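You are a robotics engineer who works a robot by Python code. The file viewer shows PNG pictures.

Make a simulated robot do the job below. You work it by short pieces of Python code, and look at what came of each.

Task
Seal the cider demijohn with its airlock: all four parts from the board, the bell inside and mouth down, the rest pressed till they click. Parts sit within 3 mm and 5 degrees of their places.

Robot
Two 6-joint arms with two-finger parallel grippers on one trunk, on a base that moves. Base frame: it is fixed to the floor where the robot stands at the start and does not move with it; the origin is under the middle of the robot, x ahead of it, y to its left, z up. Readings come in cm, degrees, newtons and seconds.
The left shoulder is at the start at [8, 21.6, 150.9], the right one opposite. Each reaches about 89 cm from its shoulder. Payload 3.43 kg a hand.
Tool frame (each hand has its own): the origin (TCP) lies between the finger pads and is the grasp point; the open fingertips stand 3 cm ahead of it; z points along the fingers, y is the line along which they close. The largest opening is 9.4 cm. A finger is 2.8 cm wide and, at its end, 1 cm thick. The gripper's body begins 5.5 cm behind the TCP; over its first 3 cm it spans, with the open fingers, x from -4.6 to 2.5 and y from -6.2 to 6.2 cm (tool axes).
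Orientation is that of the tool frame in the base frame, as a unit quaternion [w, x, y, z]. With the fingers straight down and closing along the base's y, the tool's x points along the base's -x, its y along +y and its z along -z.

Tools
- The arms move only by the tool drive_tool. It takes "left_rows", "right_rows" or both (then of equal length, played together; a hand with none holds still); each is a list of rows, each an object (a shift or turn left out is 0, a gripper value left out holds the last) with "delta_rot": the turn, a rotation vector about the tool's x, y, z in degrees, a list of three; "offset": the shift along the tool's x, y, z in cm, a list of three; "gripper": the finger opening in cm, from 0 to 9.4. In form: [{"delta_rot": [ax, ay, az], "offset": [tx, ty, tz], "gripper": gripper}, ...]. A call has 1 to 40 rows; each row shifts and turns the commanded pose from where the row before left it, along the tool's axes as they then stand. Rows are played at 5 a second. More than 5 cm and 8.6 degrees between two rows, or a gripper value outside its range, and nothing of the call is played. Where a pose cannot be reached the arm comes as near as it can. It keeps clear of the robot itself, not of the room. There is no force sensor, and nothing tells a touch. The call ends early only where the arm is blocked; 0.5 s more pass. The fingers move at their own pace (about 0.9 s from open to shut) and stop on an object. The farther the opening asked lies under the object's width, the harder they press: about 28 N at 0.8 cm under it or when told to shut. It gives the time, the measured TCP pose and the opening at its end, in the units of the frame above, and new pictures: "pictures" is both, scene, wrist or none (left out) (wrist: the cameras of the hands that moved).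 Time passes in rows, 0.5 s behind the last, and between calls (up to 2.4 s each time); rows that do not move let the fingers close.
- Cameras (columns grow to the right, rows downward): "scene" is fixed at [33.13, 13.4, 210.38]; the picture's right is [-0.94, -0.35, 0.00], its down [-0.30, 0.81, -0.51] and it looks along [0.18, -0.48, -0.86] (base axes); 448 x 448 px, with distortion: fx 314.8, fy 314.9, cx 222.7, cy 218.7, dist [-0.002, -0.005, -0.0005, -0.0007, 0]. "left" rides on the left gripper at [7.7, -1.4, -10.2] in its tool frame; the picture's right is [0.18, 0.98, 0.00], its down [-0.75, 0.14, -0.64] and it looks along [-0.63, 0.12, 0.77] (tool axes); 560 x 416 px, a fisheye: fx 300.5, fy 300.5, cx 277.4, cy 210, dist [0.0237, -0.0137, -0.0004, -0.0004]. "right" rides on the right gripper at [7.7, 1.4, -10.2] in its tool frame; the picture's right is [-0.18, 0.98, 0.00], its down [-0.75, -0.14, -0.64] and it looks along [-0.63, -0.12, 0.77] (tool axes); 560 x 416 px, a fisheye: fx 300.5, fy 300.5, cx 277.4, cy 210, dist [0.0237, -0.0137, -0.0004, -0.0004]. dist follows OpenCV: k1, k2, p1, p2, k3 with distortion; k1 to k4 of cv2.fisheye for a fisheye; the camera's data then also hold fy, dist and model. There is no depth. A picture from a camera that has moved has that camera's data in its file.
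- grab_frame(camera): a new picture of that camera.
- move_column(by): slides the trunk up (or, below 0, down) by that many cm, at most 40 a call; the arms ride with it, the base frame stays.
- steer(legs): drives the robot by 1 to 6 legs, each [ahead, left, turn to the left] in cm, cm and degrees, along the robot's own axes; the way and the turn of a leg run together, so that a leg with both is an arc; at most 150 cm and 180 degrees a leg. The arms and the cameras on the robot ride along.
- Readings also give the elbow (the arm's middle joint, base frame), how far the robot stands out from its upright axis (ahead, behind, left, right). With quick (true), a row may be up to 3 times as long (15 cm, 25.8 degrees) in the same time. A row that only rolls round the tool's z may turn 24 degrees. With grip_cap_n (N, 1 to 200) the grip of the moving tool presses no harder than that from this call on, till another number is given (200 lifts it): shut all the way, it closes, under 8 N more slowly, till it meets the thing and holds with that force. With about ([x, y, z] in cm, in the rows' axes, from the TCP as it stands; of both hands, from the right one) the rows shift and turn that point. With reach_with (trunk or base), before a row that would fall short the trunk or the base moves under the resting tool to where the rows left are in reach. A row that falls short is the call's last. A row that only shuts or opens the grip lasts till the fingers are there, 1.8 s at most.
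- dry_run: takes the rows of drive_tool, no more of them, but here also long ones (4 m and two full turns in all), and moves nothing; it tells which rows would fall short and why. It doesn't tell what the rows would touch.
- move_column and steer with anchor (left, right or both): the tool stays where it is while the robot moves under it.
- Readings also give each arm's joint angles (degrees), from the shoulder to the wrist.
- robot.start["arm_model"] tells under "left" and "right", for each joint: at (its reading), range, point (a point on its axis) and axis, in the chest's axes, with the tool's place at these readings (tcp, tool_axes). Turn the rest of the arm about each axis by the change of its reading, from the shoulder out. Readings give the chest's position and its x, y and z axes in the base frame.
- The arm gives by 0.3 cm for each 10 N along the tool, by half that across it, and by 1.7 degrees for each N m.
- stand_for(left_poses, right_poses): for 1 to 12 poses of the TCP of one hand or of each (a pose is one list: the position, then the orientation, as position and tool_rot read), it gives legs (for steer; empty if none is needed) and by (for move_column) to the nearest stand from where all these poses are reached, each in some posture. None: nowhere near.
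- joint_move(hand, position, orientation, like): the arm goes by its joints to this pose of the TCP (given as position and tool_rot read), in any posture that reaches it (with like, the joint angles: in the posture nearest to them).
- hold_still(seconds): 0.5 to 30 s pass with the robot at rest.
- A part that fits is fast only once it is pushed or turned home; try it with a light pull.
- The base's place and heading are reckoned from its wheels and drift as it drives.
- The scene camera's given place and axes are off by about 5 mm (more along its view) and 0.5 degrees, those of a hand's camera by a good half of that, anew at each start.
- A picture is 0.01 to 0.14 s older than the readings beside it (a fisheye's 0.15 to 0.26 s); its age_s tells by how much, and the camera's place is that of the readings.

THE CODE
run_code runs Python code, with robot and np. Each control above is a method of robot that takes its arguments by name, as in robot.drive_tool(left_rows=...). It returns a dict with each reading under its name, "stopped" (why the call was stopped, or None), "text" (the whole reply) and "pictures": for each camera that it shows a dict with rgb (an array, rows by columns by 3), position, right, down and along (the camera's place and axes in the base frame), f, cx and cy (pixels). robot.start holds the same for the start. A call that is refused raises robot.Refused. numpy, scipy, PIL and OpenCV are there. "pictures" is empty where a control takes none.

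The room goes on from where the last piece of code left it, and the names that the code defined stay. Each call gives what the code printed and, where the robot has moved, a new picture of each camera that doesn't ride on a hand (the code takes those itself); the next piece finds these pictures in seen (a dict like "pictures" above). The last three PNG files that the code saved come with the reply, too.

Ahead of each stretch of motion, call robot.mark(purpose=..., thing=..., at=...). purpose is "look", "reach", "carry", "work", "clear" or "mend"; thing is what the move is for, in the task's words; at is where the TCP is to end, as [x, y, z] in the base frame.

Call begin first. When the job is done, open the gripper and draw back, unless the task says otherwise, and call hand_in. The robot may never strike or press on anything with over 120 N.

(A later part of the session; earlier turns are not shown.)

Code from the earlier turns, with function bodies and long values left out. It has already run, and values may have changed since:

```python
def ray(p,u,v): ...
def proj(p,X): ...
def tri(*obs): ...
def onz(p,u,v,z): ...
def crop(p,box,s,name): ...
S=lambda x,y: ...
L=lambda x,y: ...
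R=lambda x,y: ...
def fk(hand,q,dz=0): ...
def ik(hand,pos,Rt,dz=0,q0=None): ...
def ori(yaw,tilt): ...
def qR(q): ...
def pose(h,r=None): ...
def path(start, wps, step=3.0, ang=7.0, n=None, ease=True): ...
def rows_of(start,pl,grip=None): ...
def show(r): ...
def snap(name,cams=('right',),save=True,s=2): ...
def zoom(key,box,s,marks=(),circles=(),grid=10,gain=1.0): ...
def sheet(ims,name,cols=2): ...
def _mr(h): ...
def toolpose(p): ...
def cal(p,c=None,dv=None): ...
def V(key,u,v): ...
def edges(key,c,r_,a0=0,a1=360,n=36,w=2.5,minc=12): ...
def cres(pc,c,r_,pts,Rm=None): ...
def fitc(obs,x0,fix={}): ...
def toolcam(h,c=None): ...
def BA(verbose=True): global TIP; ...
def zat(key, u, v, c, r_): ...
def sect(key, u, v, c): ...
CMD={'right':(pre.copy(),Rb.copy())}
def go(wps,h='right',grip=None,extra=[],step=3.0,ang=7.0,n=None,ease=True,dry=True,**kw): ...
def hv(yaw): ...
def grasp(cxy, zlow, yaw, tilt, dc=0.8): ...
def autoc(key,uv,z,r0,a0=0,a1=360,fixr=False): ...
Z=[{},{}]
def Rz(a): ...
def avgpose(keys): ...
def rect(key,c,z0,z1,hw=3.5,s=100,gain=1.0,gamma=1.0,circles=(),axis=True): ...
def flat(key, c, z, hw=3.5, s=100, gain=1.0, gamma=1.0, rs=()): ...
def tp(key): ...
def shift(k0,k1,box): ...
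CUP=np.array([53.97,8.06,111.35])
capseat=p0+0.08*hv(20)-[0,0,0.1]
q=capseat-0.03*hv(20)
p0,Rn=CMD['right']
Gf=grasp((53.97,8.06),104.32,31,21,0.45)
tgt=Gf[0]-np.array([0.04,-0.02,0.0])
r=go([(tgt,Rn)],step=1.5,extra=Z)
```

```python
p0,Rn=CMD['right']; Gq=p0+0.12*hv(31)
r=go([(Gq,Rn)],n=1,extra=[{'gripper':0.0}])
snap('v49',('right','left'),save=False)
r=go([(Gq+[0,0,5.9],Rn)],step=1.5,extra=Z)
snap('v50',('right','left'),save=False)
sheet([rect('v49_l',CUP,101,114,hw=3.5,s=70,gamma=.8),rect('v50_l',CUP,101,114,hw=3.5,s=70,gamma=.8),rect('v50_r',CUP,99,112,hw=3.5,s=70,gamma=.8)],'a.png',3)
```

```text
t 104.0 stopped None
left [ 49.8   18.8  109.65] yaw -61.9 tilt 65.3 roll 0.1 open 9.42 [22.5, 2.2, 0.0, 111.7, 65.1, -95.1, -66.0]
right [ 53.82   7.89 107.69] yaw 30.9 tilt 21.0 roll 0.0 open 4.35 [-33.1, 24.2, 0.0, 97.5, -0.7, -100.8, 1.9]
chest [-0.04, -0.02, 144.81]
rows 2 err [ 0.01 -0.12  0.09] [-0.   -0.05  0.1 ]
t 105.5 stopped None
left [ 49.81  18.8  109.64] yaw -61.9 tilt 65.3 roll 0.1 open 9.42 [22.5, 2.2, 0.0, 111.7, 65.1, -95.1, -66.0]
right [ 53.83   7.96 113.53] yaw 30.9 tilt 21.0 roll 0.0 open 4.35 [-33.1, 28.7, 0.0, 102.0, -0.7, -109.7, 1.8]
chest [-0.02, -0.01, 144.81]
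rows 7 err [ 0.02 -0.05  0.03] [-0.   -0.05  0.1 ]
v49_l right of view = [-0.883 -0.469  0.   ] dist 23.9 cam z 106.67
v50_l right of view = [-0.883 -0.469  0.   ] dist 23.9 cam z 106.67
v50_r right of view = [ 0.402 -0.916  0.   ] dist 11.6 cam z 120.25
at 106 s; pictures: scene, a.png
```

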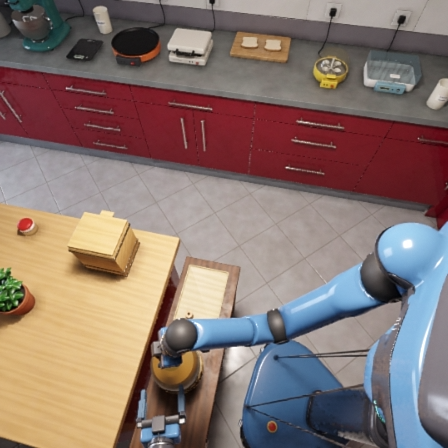

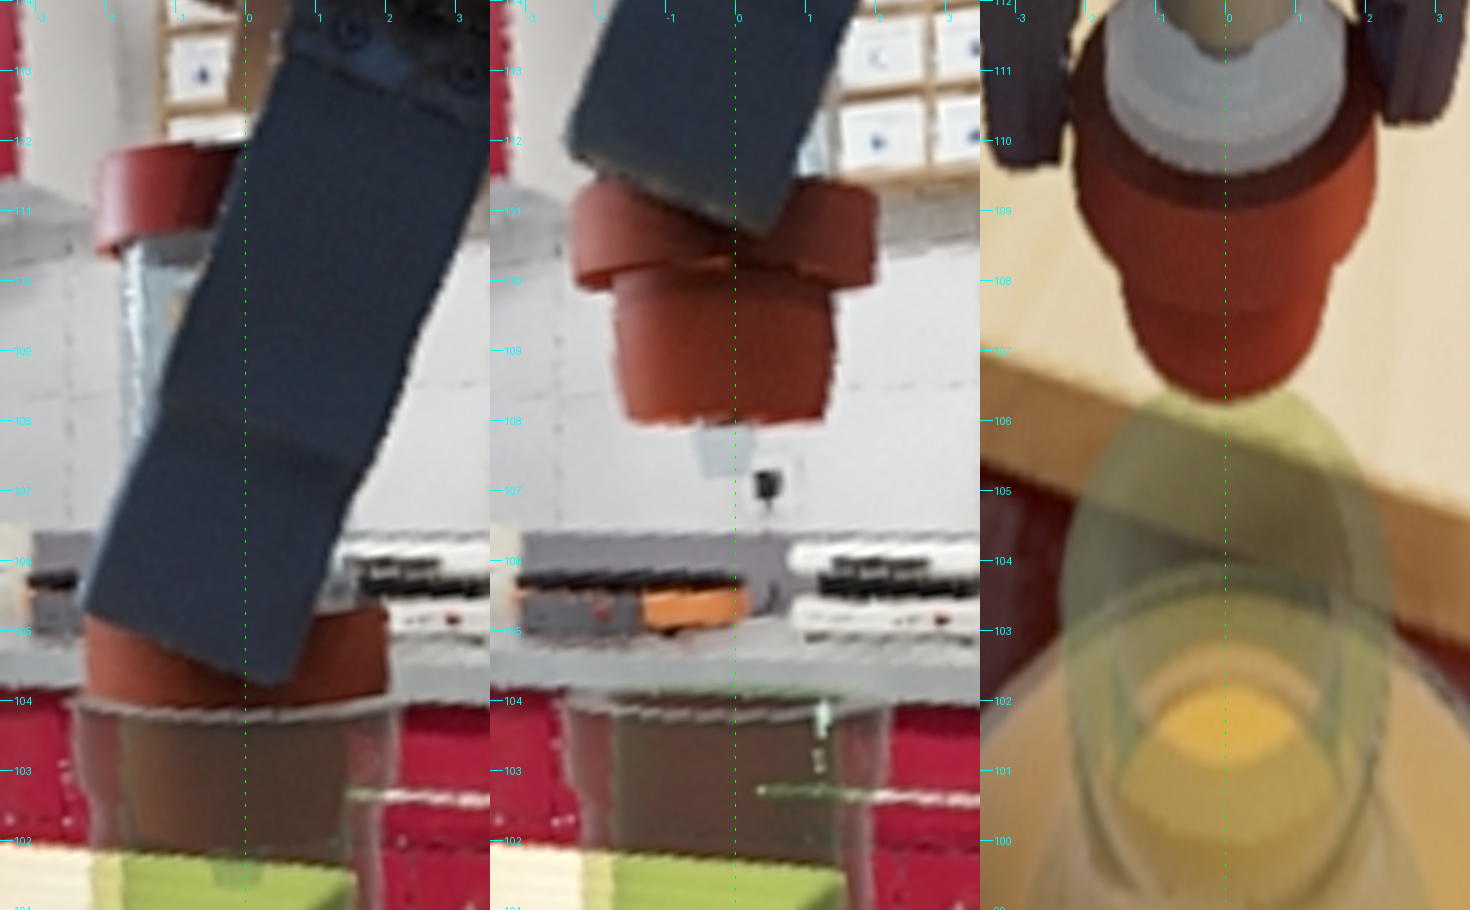

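```python
sheet([zoom('v50_r',(200,100,360,270),5.5,gain=2.0),zoom('v30_r',(200,100,360,270),5.5,gain=2.0)],'a.png')
sheet([zoom('v43_r',(370,100,560,230),6,gain=1.2)],'b.png')
```

```text
at 106 s; pictures: a.png, b.png
```

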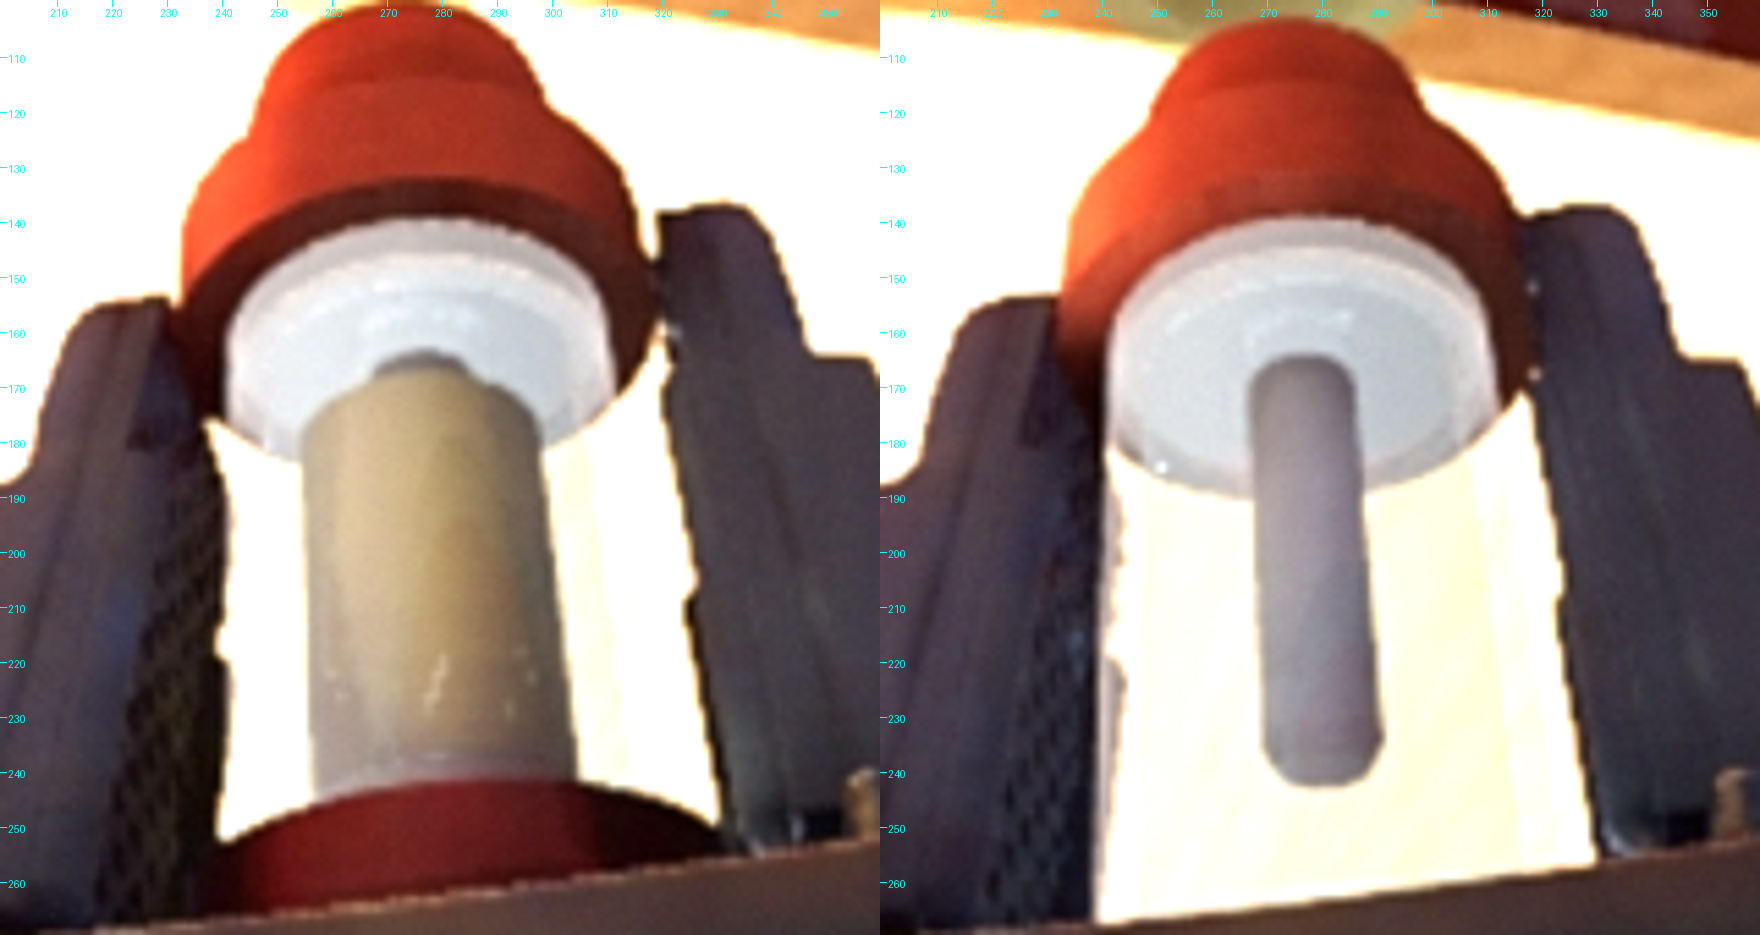

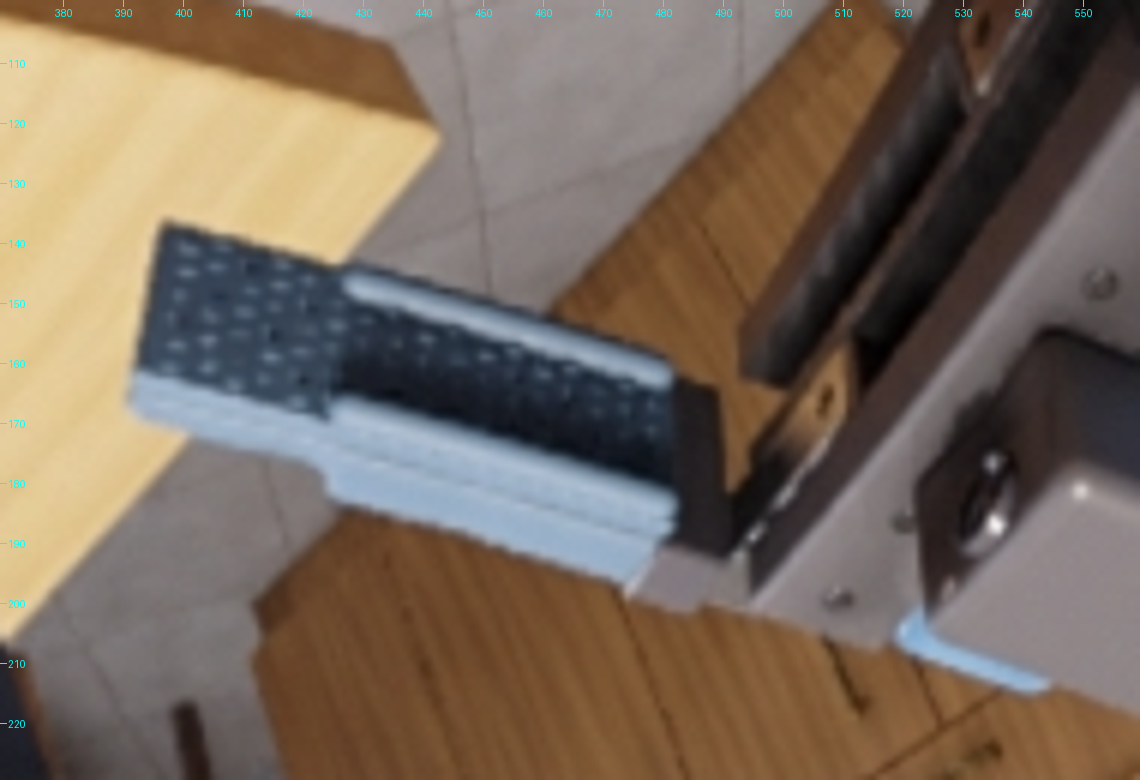

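```python
p0,Rn=CMD['right']
r=go([(p0-[0,0,2.5],Rn),(p0-[0,0,5.88],Rn)],step=1.2,extra=[{},{'gripper':6.0},{}])
G36=grasp((53.97,8.06),104.3,31,36,0.36); print(G36[0])
r=go([(G36[0]+[0,0.04,0],G36[1])],ang=5,extra=Z)
snap('v51',('right','left'),save=False)
print(shift('v11_l','v51_l',(240,15,320,65)))
sheet([rect('v51_l',CUP,102,115,hw=3.5,s=80,gamma=.8),rect('v51_r',CUP,100,113,hw=3.8,s=80,gamma=.8)],'a.png')
```

```text
t 107.6 stopped None
left [ 49.82  18.8  109.64] yaw -61.9 tilt 65.2 roll 0.0 open 9.42 [22.5, 2.2, 0.0, 111.7, 65.1, -95.1, -66.0]
right [ 53.75   7.89 107.58] yaw 30.8 tilt 20.9 roll 0.1 open 5.95 [-33.0, 24.1, 0.0, 97.6, -0.6, -100.8, 1.9]
chest [-0.02, -0.02, 144.81]
rows 9 err [-0.06 -0.12 -0.04] [-0.01  0.06  0.22]
[ 53.08610381   7.52890159 107.52056107]
t 108.9 stopped None
left [ 49.81  18.81 109.65] yaw -61.9 tilt 65.3 roll 0.1 open 9.42 [22.5, 2.2, 0.0, 111.7, 65.1, -95.1, -66.0]
right [ 53.09   7.51 107.68] yaw 30.8 tilt 36.2 roll -0.2 open 5.95 [-33.6, 14.3, 0.0, 107.5, -1.7, -85.6, 2.3]
chest [-0.03, -0.02, 144.81]
rows 6 err [ 0.   -0.06  0.16] [ 0.27 -0.21  0.03]
[ 0.22 -0.14]
v51_l right of view = [-0.883 -0.469  0.   ] dist 23.9 cam z 106.67
v51_r right of view = [ 0.418 -0.908  0.   ] dist 13.8 cam z 111.13
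at 109 s; pictures: scene, a.png
```

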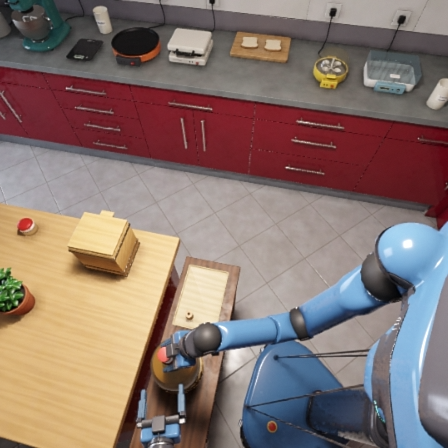

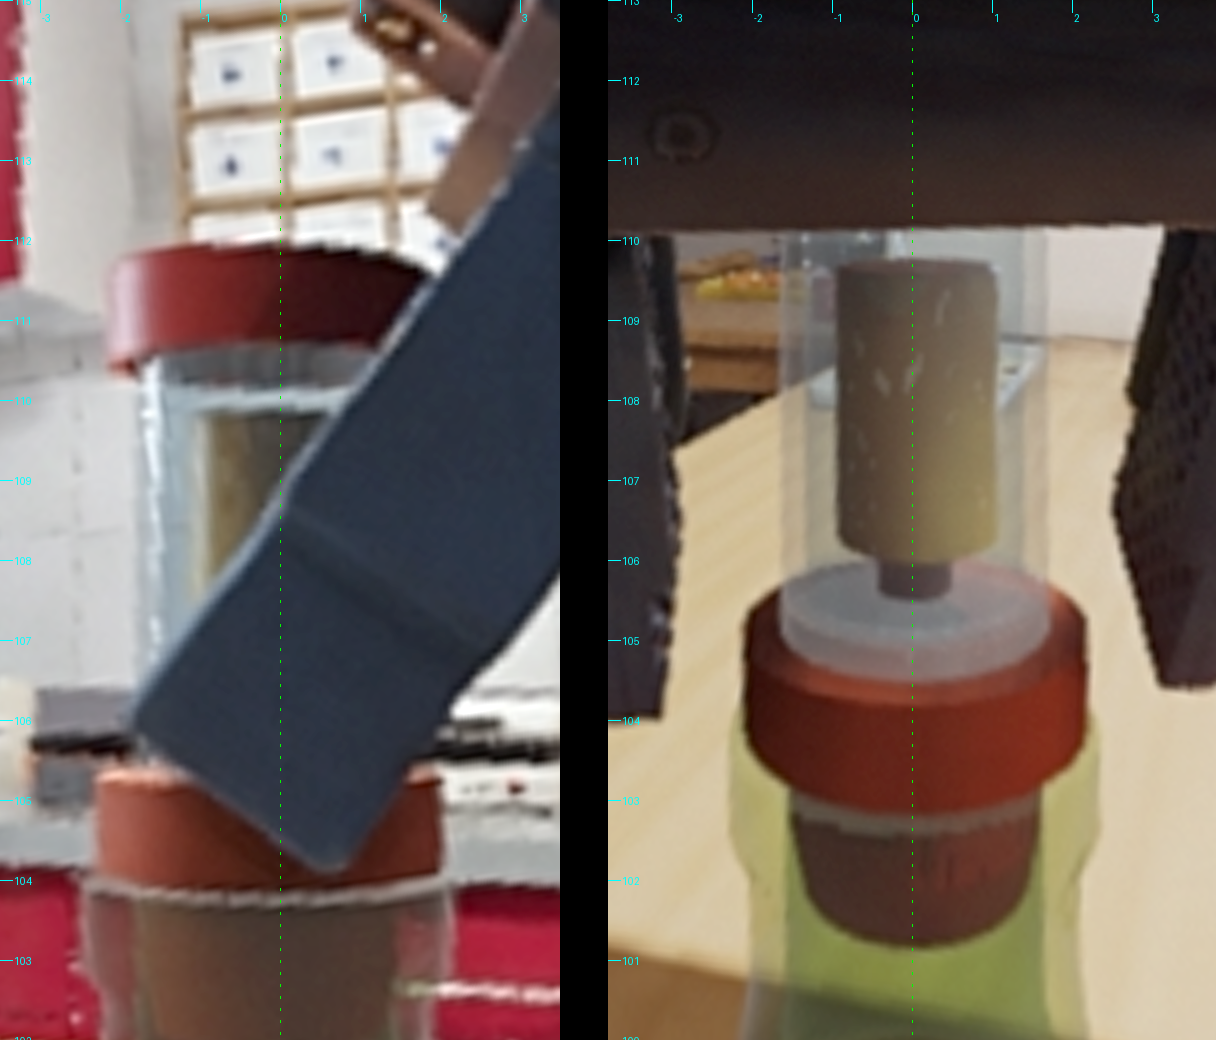

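```python
p0,R36=CMD['right']; cn=p0+R36@np.array([1.35,0,3])+0.3*hv(31)-[0,0,0.13]
R39=ori(31,39); Gq=cn-R39@np.array([1.35,0,3])
r=go([(Gq,R39)],n=2,extra=[{'gripper':0.0}])
snap('v52',('right','left'),save=False)
print(shift('v11_l','v52_l',(240,15,320,65)))
sheet([rect('v52_l',CUP,102,115,hw=3.5,s=80,gamma=.8),rect('v52_r',CUP,100,113,hw=3.8,s=80,gamma=.8)],'a.png')
```

```text
t 111.8 stopped None
left [ 49.79  18.8  109.66] yaw -61.9 tilt 65.3 roll 0.1 open 9.42 [22.5, 2.2, 0.0, 111.7, 65.1, -95.1, -66.0]
right [ 53.22   7.69 107.3 ] yaw 30.9 tilt 39.1 roll -0.3 open 4.17 [-33.6, 12.9, 0.0, 107.8, -2.0, -81.8, 2.3]
chest [-0.05, -0.02, 144.81]
rows 3 err [ 0.02  0.05 -0.05] [ 0.26 -0.09 -0.11]
[ 0.09 -0.09]
v52_l right of view = [-0.883 -0.47   0.   ] dist 23.9 cam z 106.68
v52_r right of view = [ 0.412 -0.911  0.   ] dist 13.8 cam z 110.2
at 112 s; pictures: scene, a.png
```

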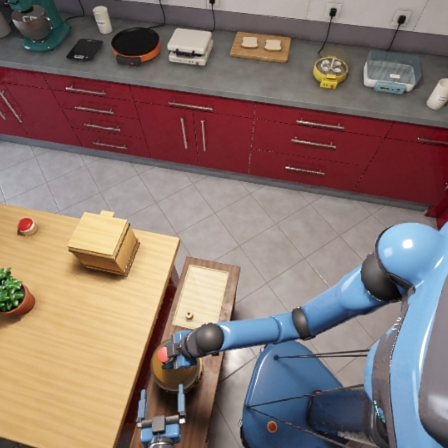

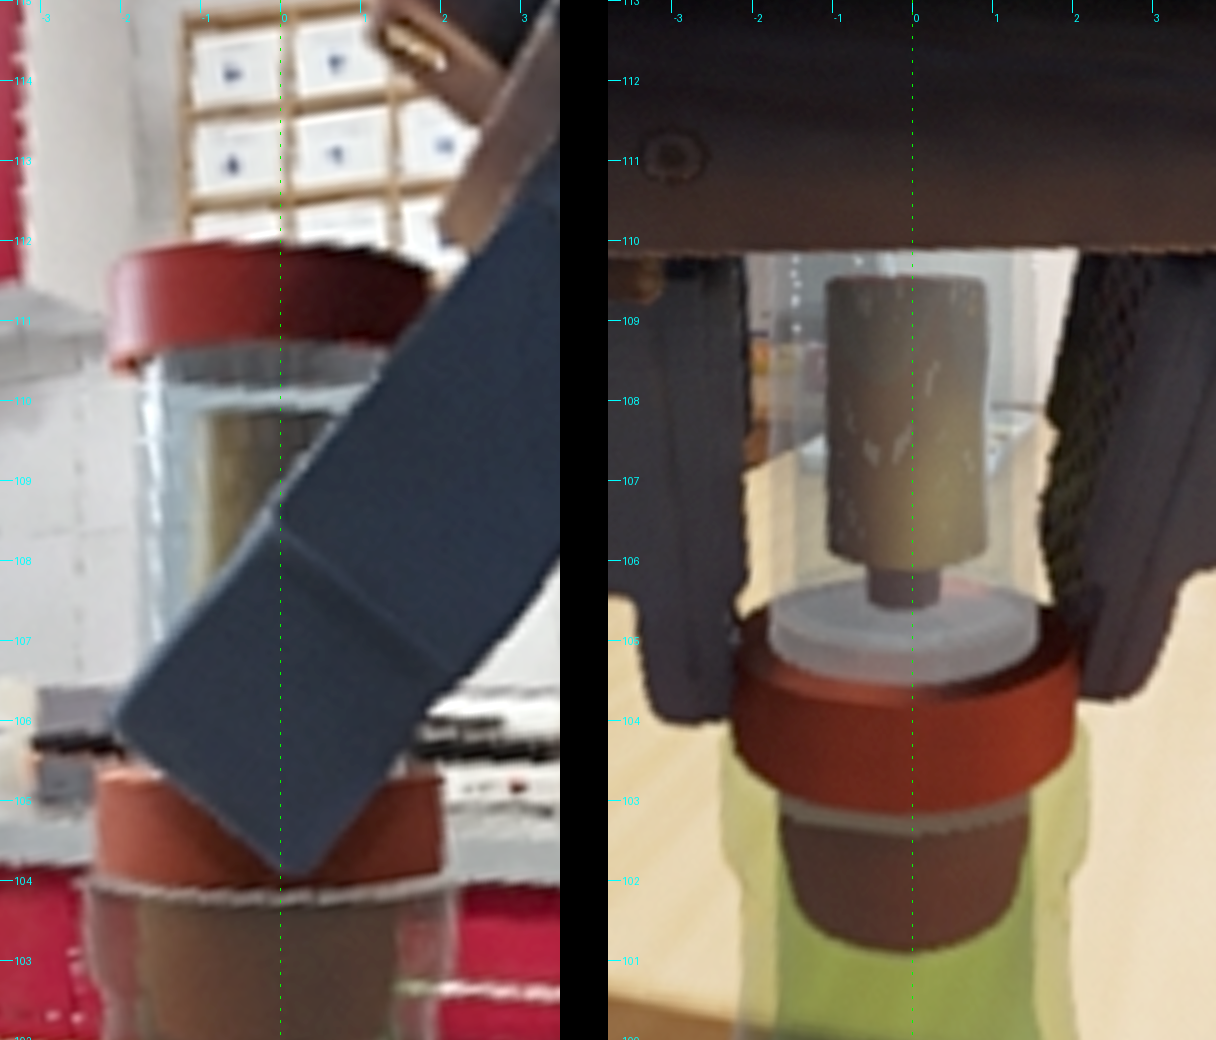

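```python
seat=Gq-[0,0,0.1]
robot.mark(purpose='work',thing='bung',at=list(seat.round(1)))
r=go([(seat+0.35*hv(18)-[0,0,0.88],R39)],n=3,extra=Z)
snap('v53',('right','left'),save=False)
print(shift('v11_l','v53_l',(240,15,320,65)),r['chest axes'])
sheet([zoom(k,(222,75,300,120),9,gain=1.3) for k in ('v52_l','v53_l','v31_l','v11_l')],'b.png')
sheet([rect('v53_l',CUP,102,113,hw=3.5,s=80,gamma=.8),rect('v53_r',CUP,100,111,hw=3.8,s=80,gamma=.8)],'a.png')
```

```text
t 113.0 stopped None
left [ 49.58  18.65 109.81] yaw -61.9 tilt 65.1 roll 0.1 open 9.42 [22.5, 2.2, 0.0, 111.7, 65.1, -95.1, -66.1]
right [ 53.14   7.65 107.26] yaw 31.1 tilt 39.7 roll -0.3 open 4.15 [-33.4, 12.8, 0.0, 107.2, -1.7, -80.5, 1.9]
chest [-0.37, -0.24, 144.92]
rows 5 err [-0.39 -0.1   0.89] [ 0.14 -0.73 -0.25]
[ 2.71 -0.69] [[1.0, -0.0001, 0.0021], [0.0001, 1.0, 0.0008], [-0.0021, -0.0008, 1.0]]
v53_l right of view = [-0.878 -0.478  0.   ] dist 23.9 cam z 106.83
v53_r right of view = [ 0.425 -0.905  0.   ] dist 13.8 cam z 110.0
at 113 s; pictures: scene, b.png, a.png
```

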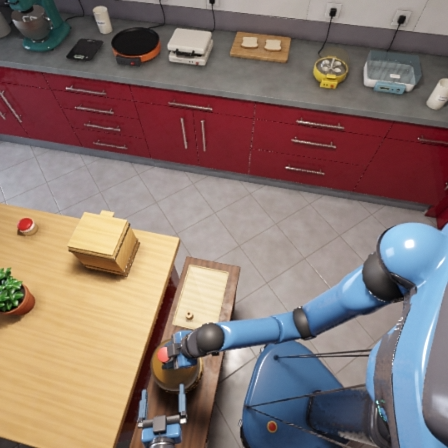

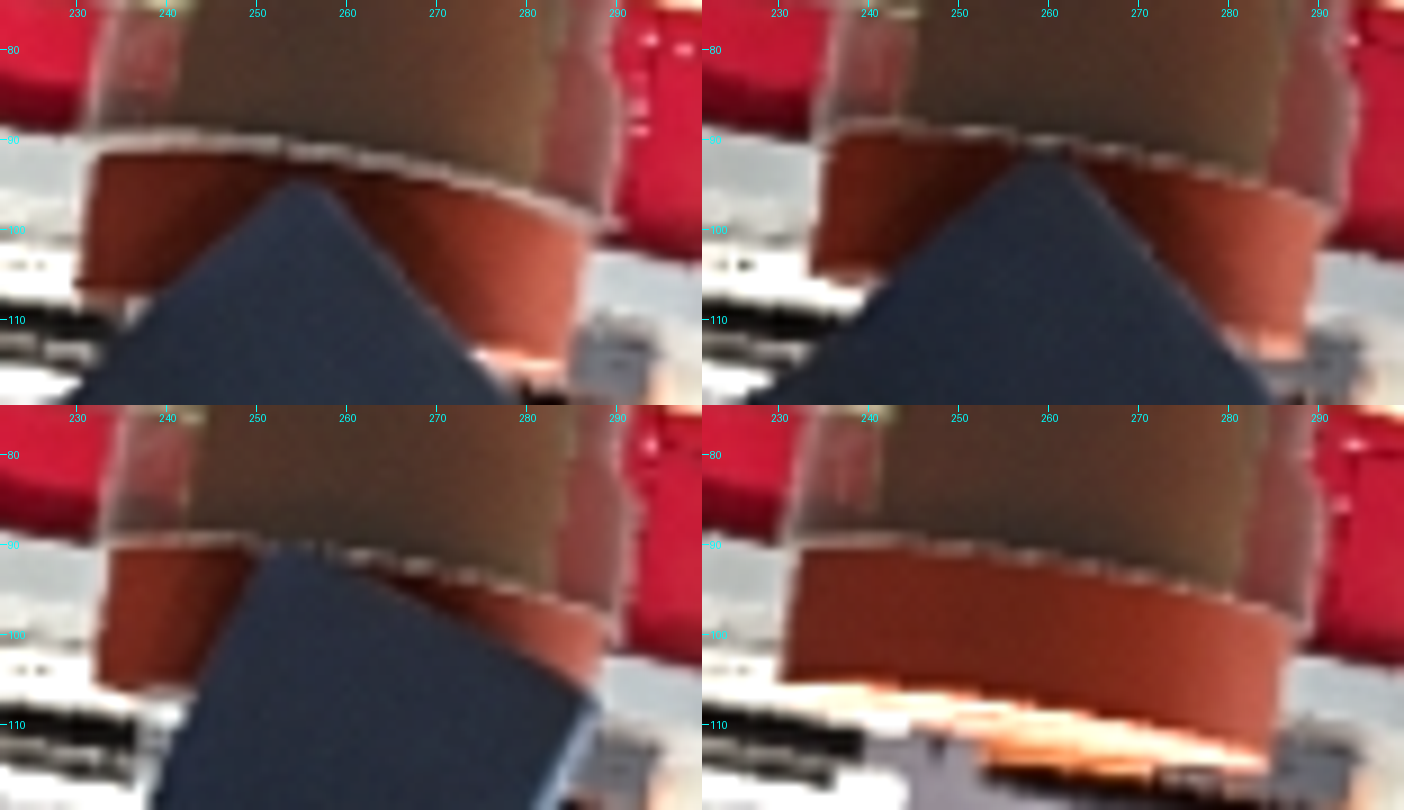

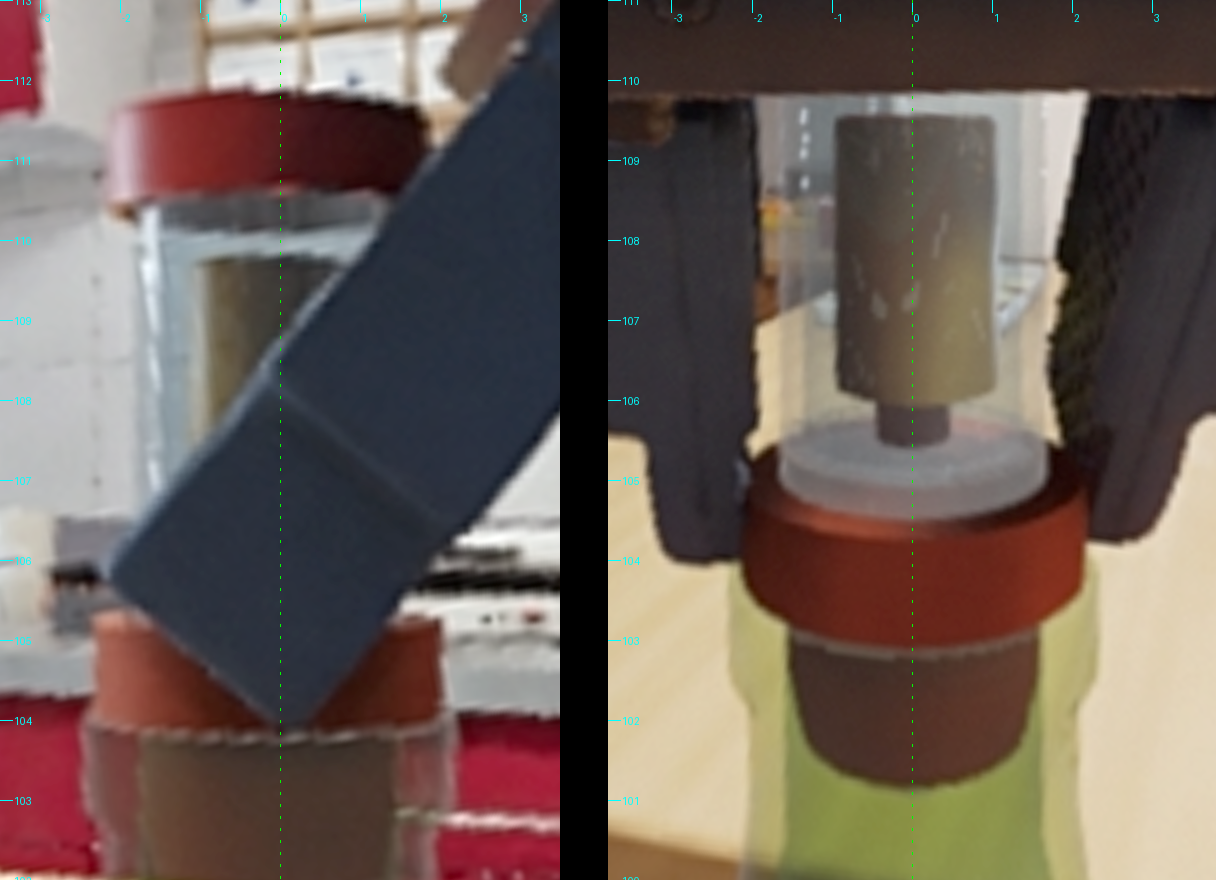

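```python
r=go([(Gq-[0,0,0.25],R39),(Gq-[0,0,0.04]-0.04*hv(18),R39)],n=5,extra=Z+[{}])
snap('v54',('right','left'),save=False)
print(shift('v11_l','v54_l',(240,15,320,65)),r['chest axes'])
sheet([zoom(k,(222,75,300,120),9,gain=1.3) for k in ('v52_l','v54_l','v32_l','v11_l')],'b.png')
```

```text
t 114.7 stopped None
left [ 49.74  18.71 109.62] yaw -61.9 tilt 65.1 roll 0.0 open 9.42 [22.5, 2.2, 0.0, 111.8, 65.1, -95.1, -66.0]
right [ 53.16   7.65 107.26] yaw 31.2 tilt 39.3 roll -0.0 open 4.15 [-33.4, 12.6, 0.0, 107.8, -1.4, -81.1, 1.9]
chest [0.06, 0.01, 144.73]
rows 8 err [-0.    0.03 -0.05] [-0.07 -0.3  -0.15]
[-0.3  -0.24] [[1.0, 0.0, -0.0005], [0.0, 1.0, -0.0001], [0.0005, 0.0001, 1.0]]
at 115 s; pictures: scene, b.png
```

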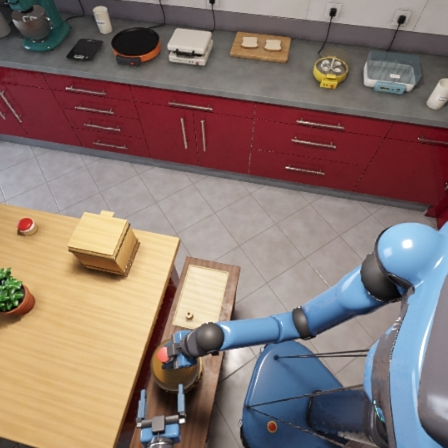

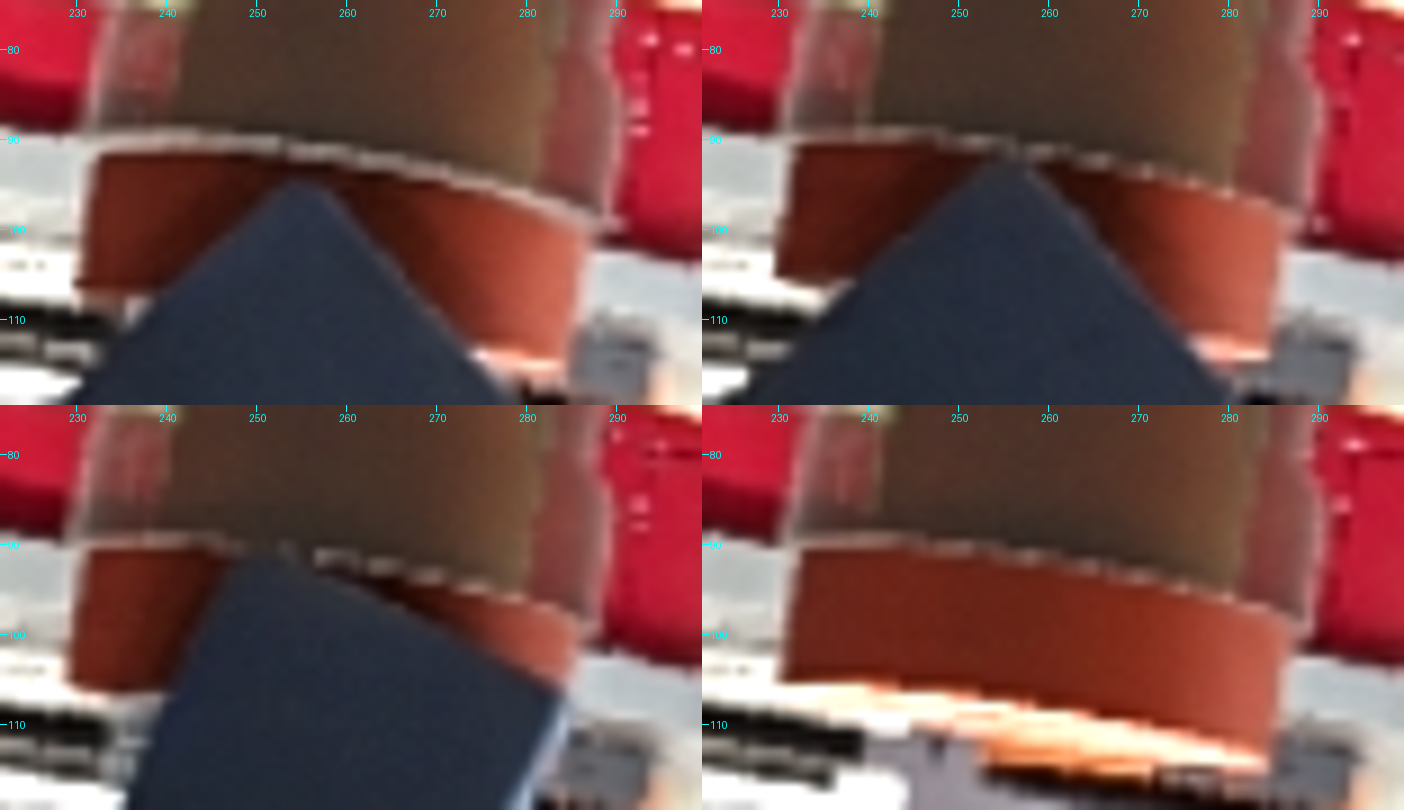

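```python
p0,R39=CMD['right']
end=p0-13*hv(31)+[0,0,4]
robot.mark(purpose='clear',thing='airlock',at=list(end.round(1)))
r=go([(p0-[0,0,0.1],R39)],n=1,grip=8.0,extra=[{}])
r=go([(p0-5*hv(31)+[0,0,1.0],R39),(end,R39)],step=3.0,grip=9.4,extra=Z)
snap('v55',('right','left'))
print(shift('v11_l','v55_l',(240,15,320,65)),shift('v11_l','v55_l',(310,65,410,140)),shift('v33_l','v55_l',(234,84,286,108)))
sheet([rect('v33_l',CUP,101,113,hw=3,s=85,gamma=.8),rect('v55_l',CUP,101,113,hw=3,s=85,gamma=.8),rect('v55_r',CUP,101,113,hw=3,s=85,gamma=.8)],'a.png',3)
```

```text
t 115.9 stopped None
left [ 49.7   18.7  109.63] yaw -61.9 tilt 65.1 roll 0.0 open 9.42 [22.5, 2.2, 0.0, 111.7, 65.1, -95.1, -66.0]
right [ 53.17   7.62 107.27] yaw 30.9 tilt 38.9 roll 0.1 open 8.02 [-33.4, 12.7, 0.0, 107.7, -1.5, -81.5, 2.3]
chest [0.02, -0.0, 144.73]
rows 2 err [ 0.01 -0.    0.06] [-0.06  0.06  0.15]
t 117.8 stopped None
left [ 49.73  18.71 109.61] yaw -61.9 tilt 65.2 roll -0.0 open 9.42 [22.5, 2.2, 0.0, 111.7, 65.1, -95.1, -66.0]
right [ 41.97   0.87 111.14] yaw 30.9 tilt 38.8 roll 0.2 open 9.4 [-34.5, -2.9, 0.0, 135.3, -2.2, -93.4, 2.8]
chest [0.05, 0.02, 144.73]
rows 8 err [-0.05 -0.06 -0.17] [-0.09  0.16  0.16]
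[ 0.24 -0.18] [ 0.2  -0.16] [ 0.84 -0.24]
v33_l right of view = [-0.882 -0.472  0.   ] dist 23.9 cam z 106.73
v55_l right of view = [-0.882 -0.471  0.   ] dist 23.9 cam z 106.62
v55_r right of view = [ 0.468 -0.884  0.   ] dist 26.8 cam z 114.02
at 118 s; pictures: scene, v55_r.png, v55_l.png, a.png
```

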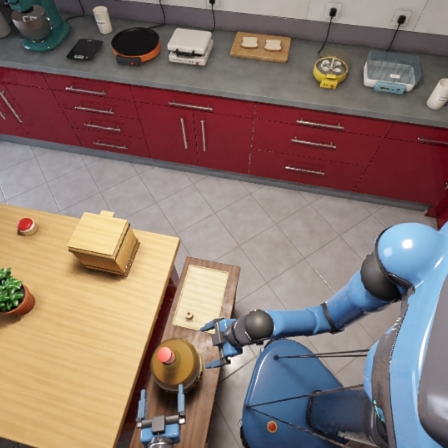

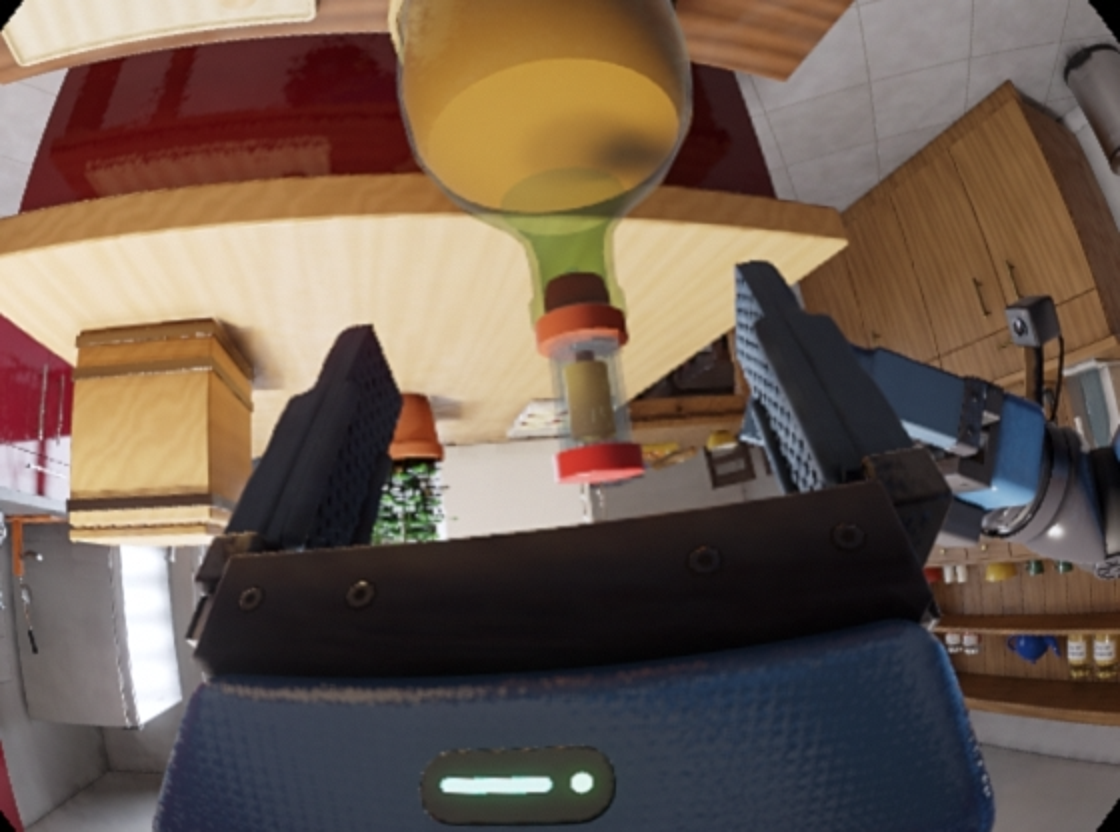

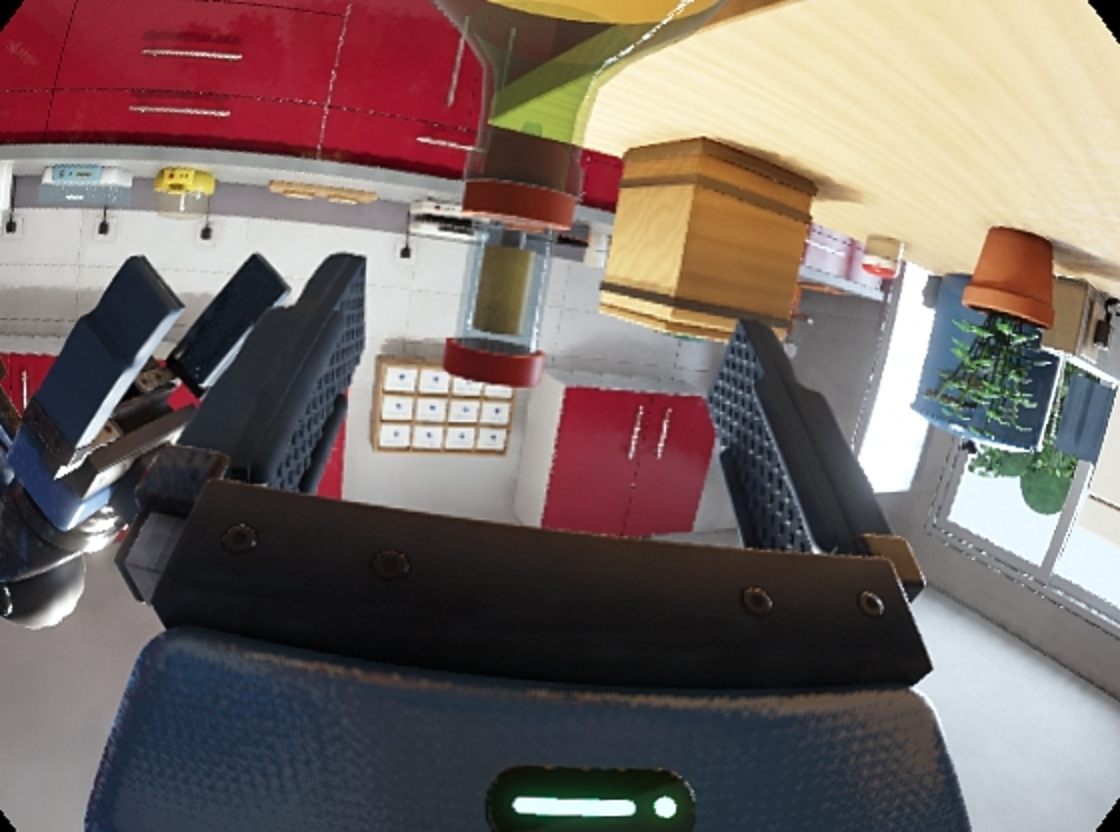

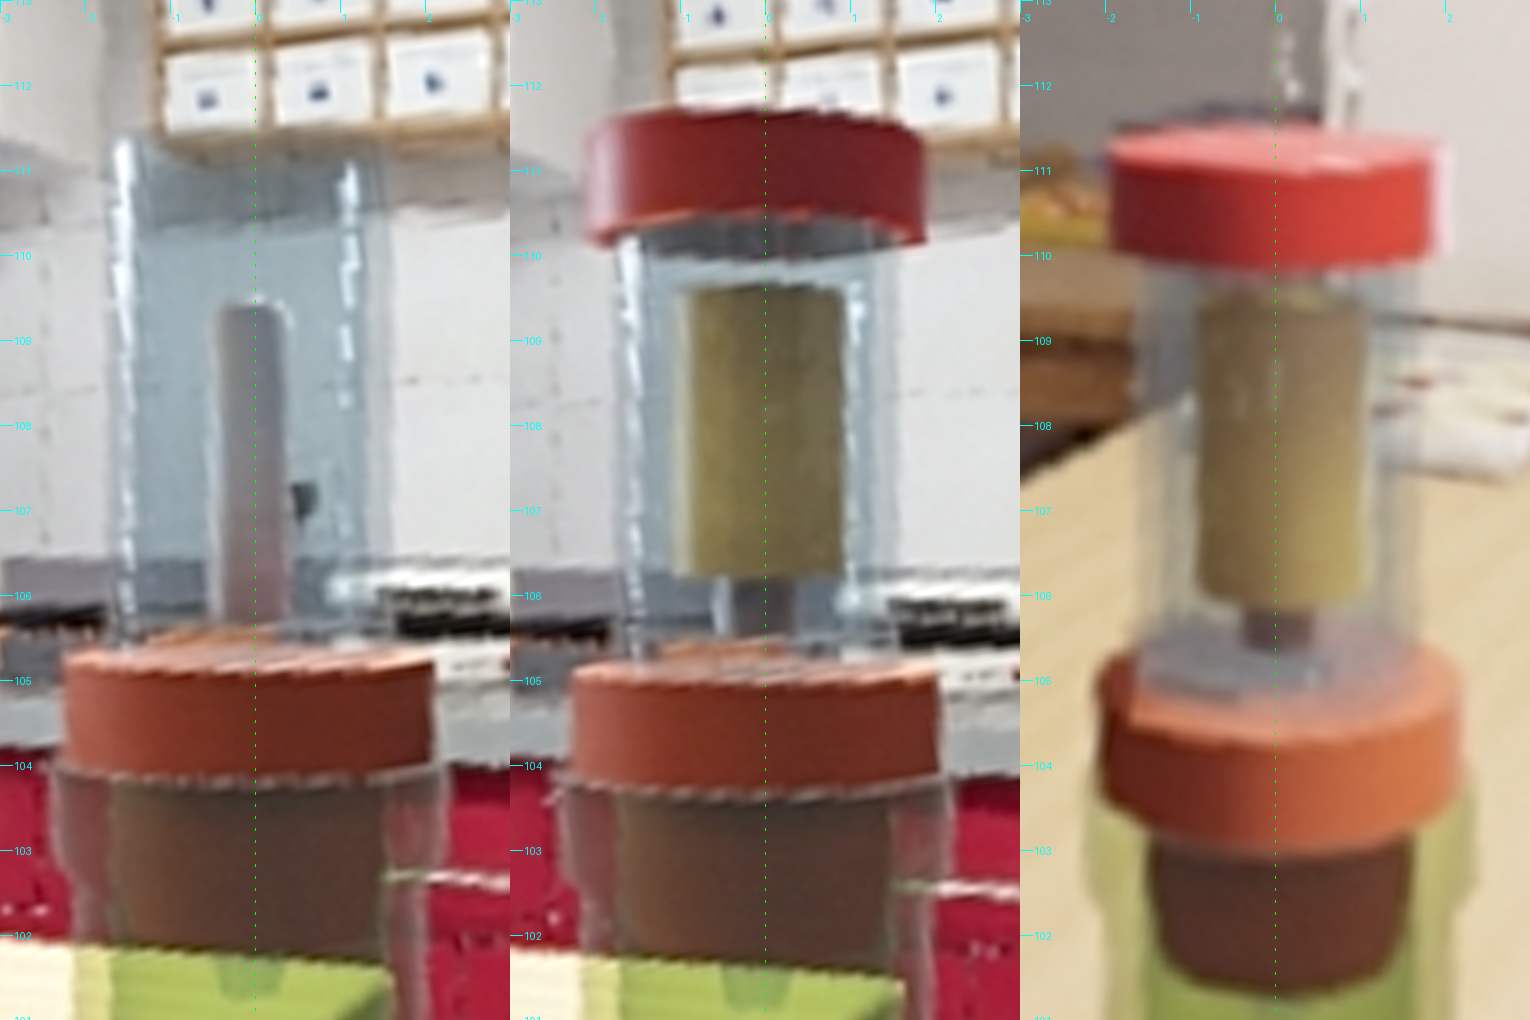

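Request:
hand_in()

```text
Handed in.
```

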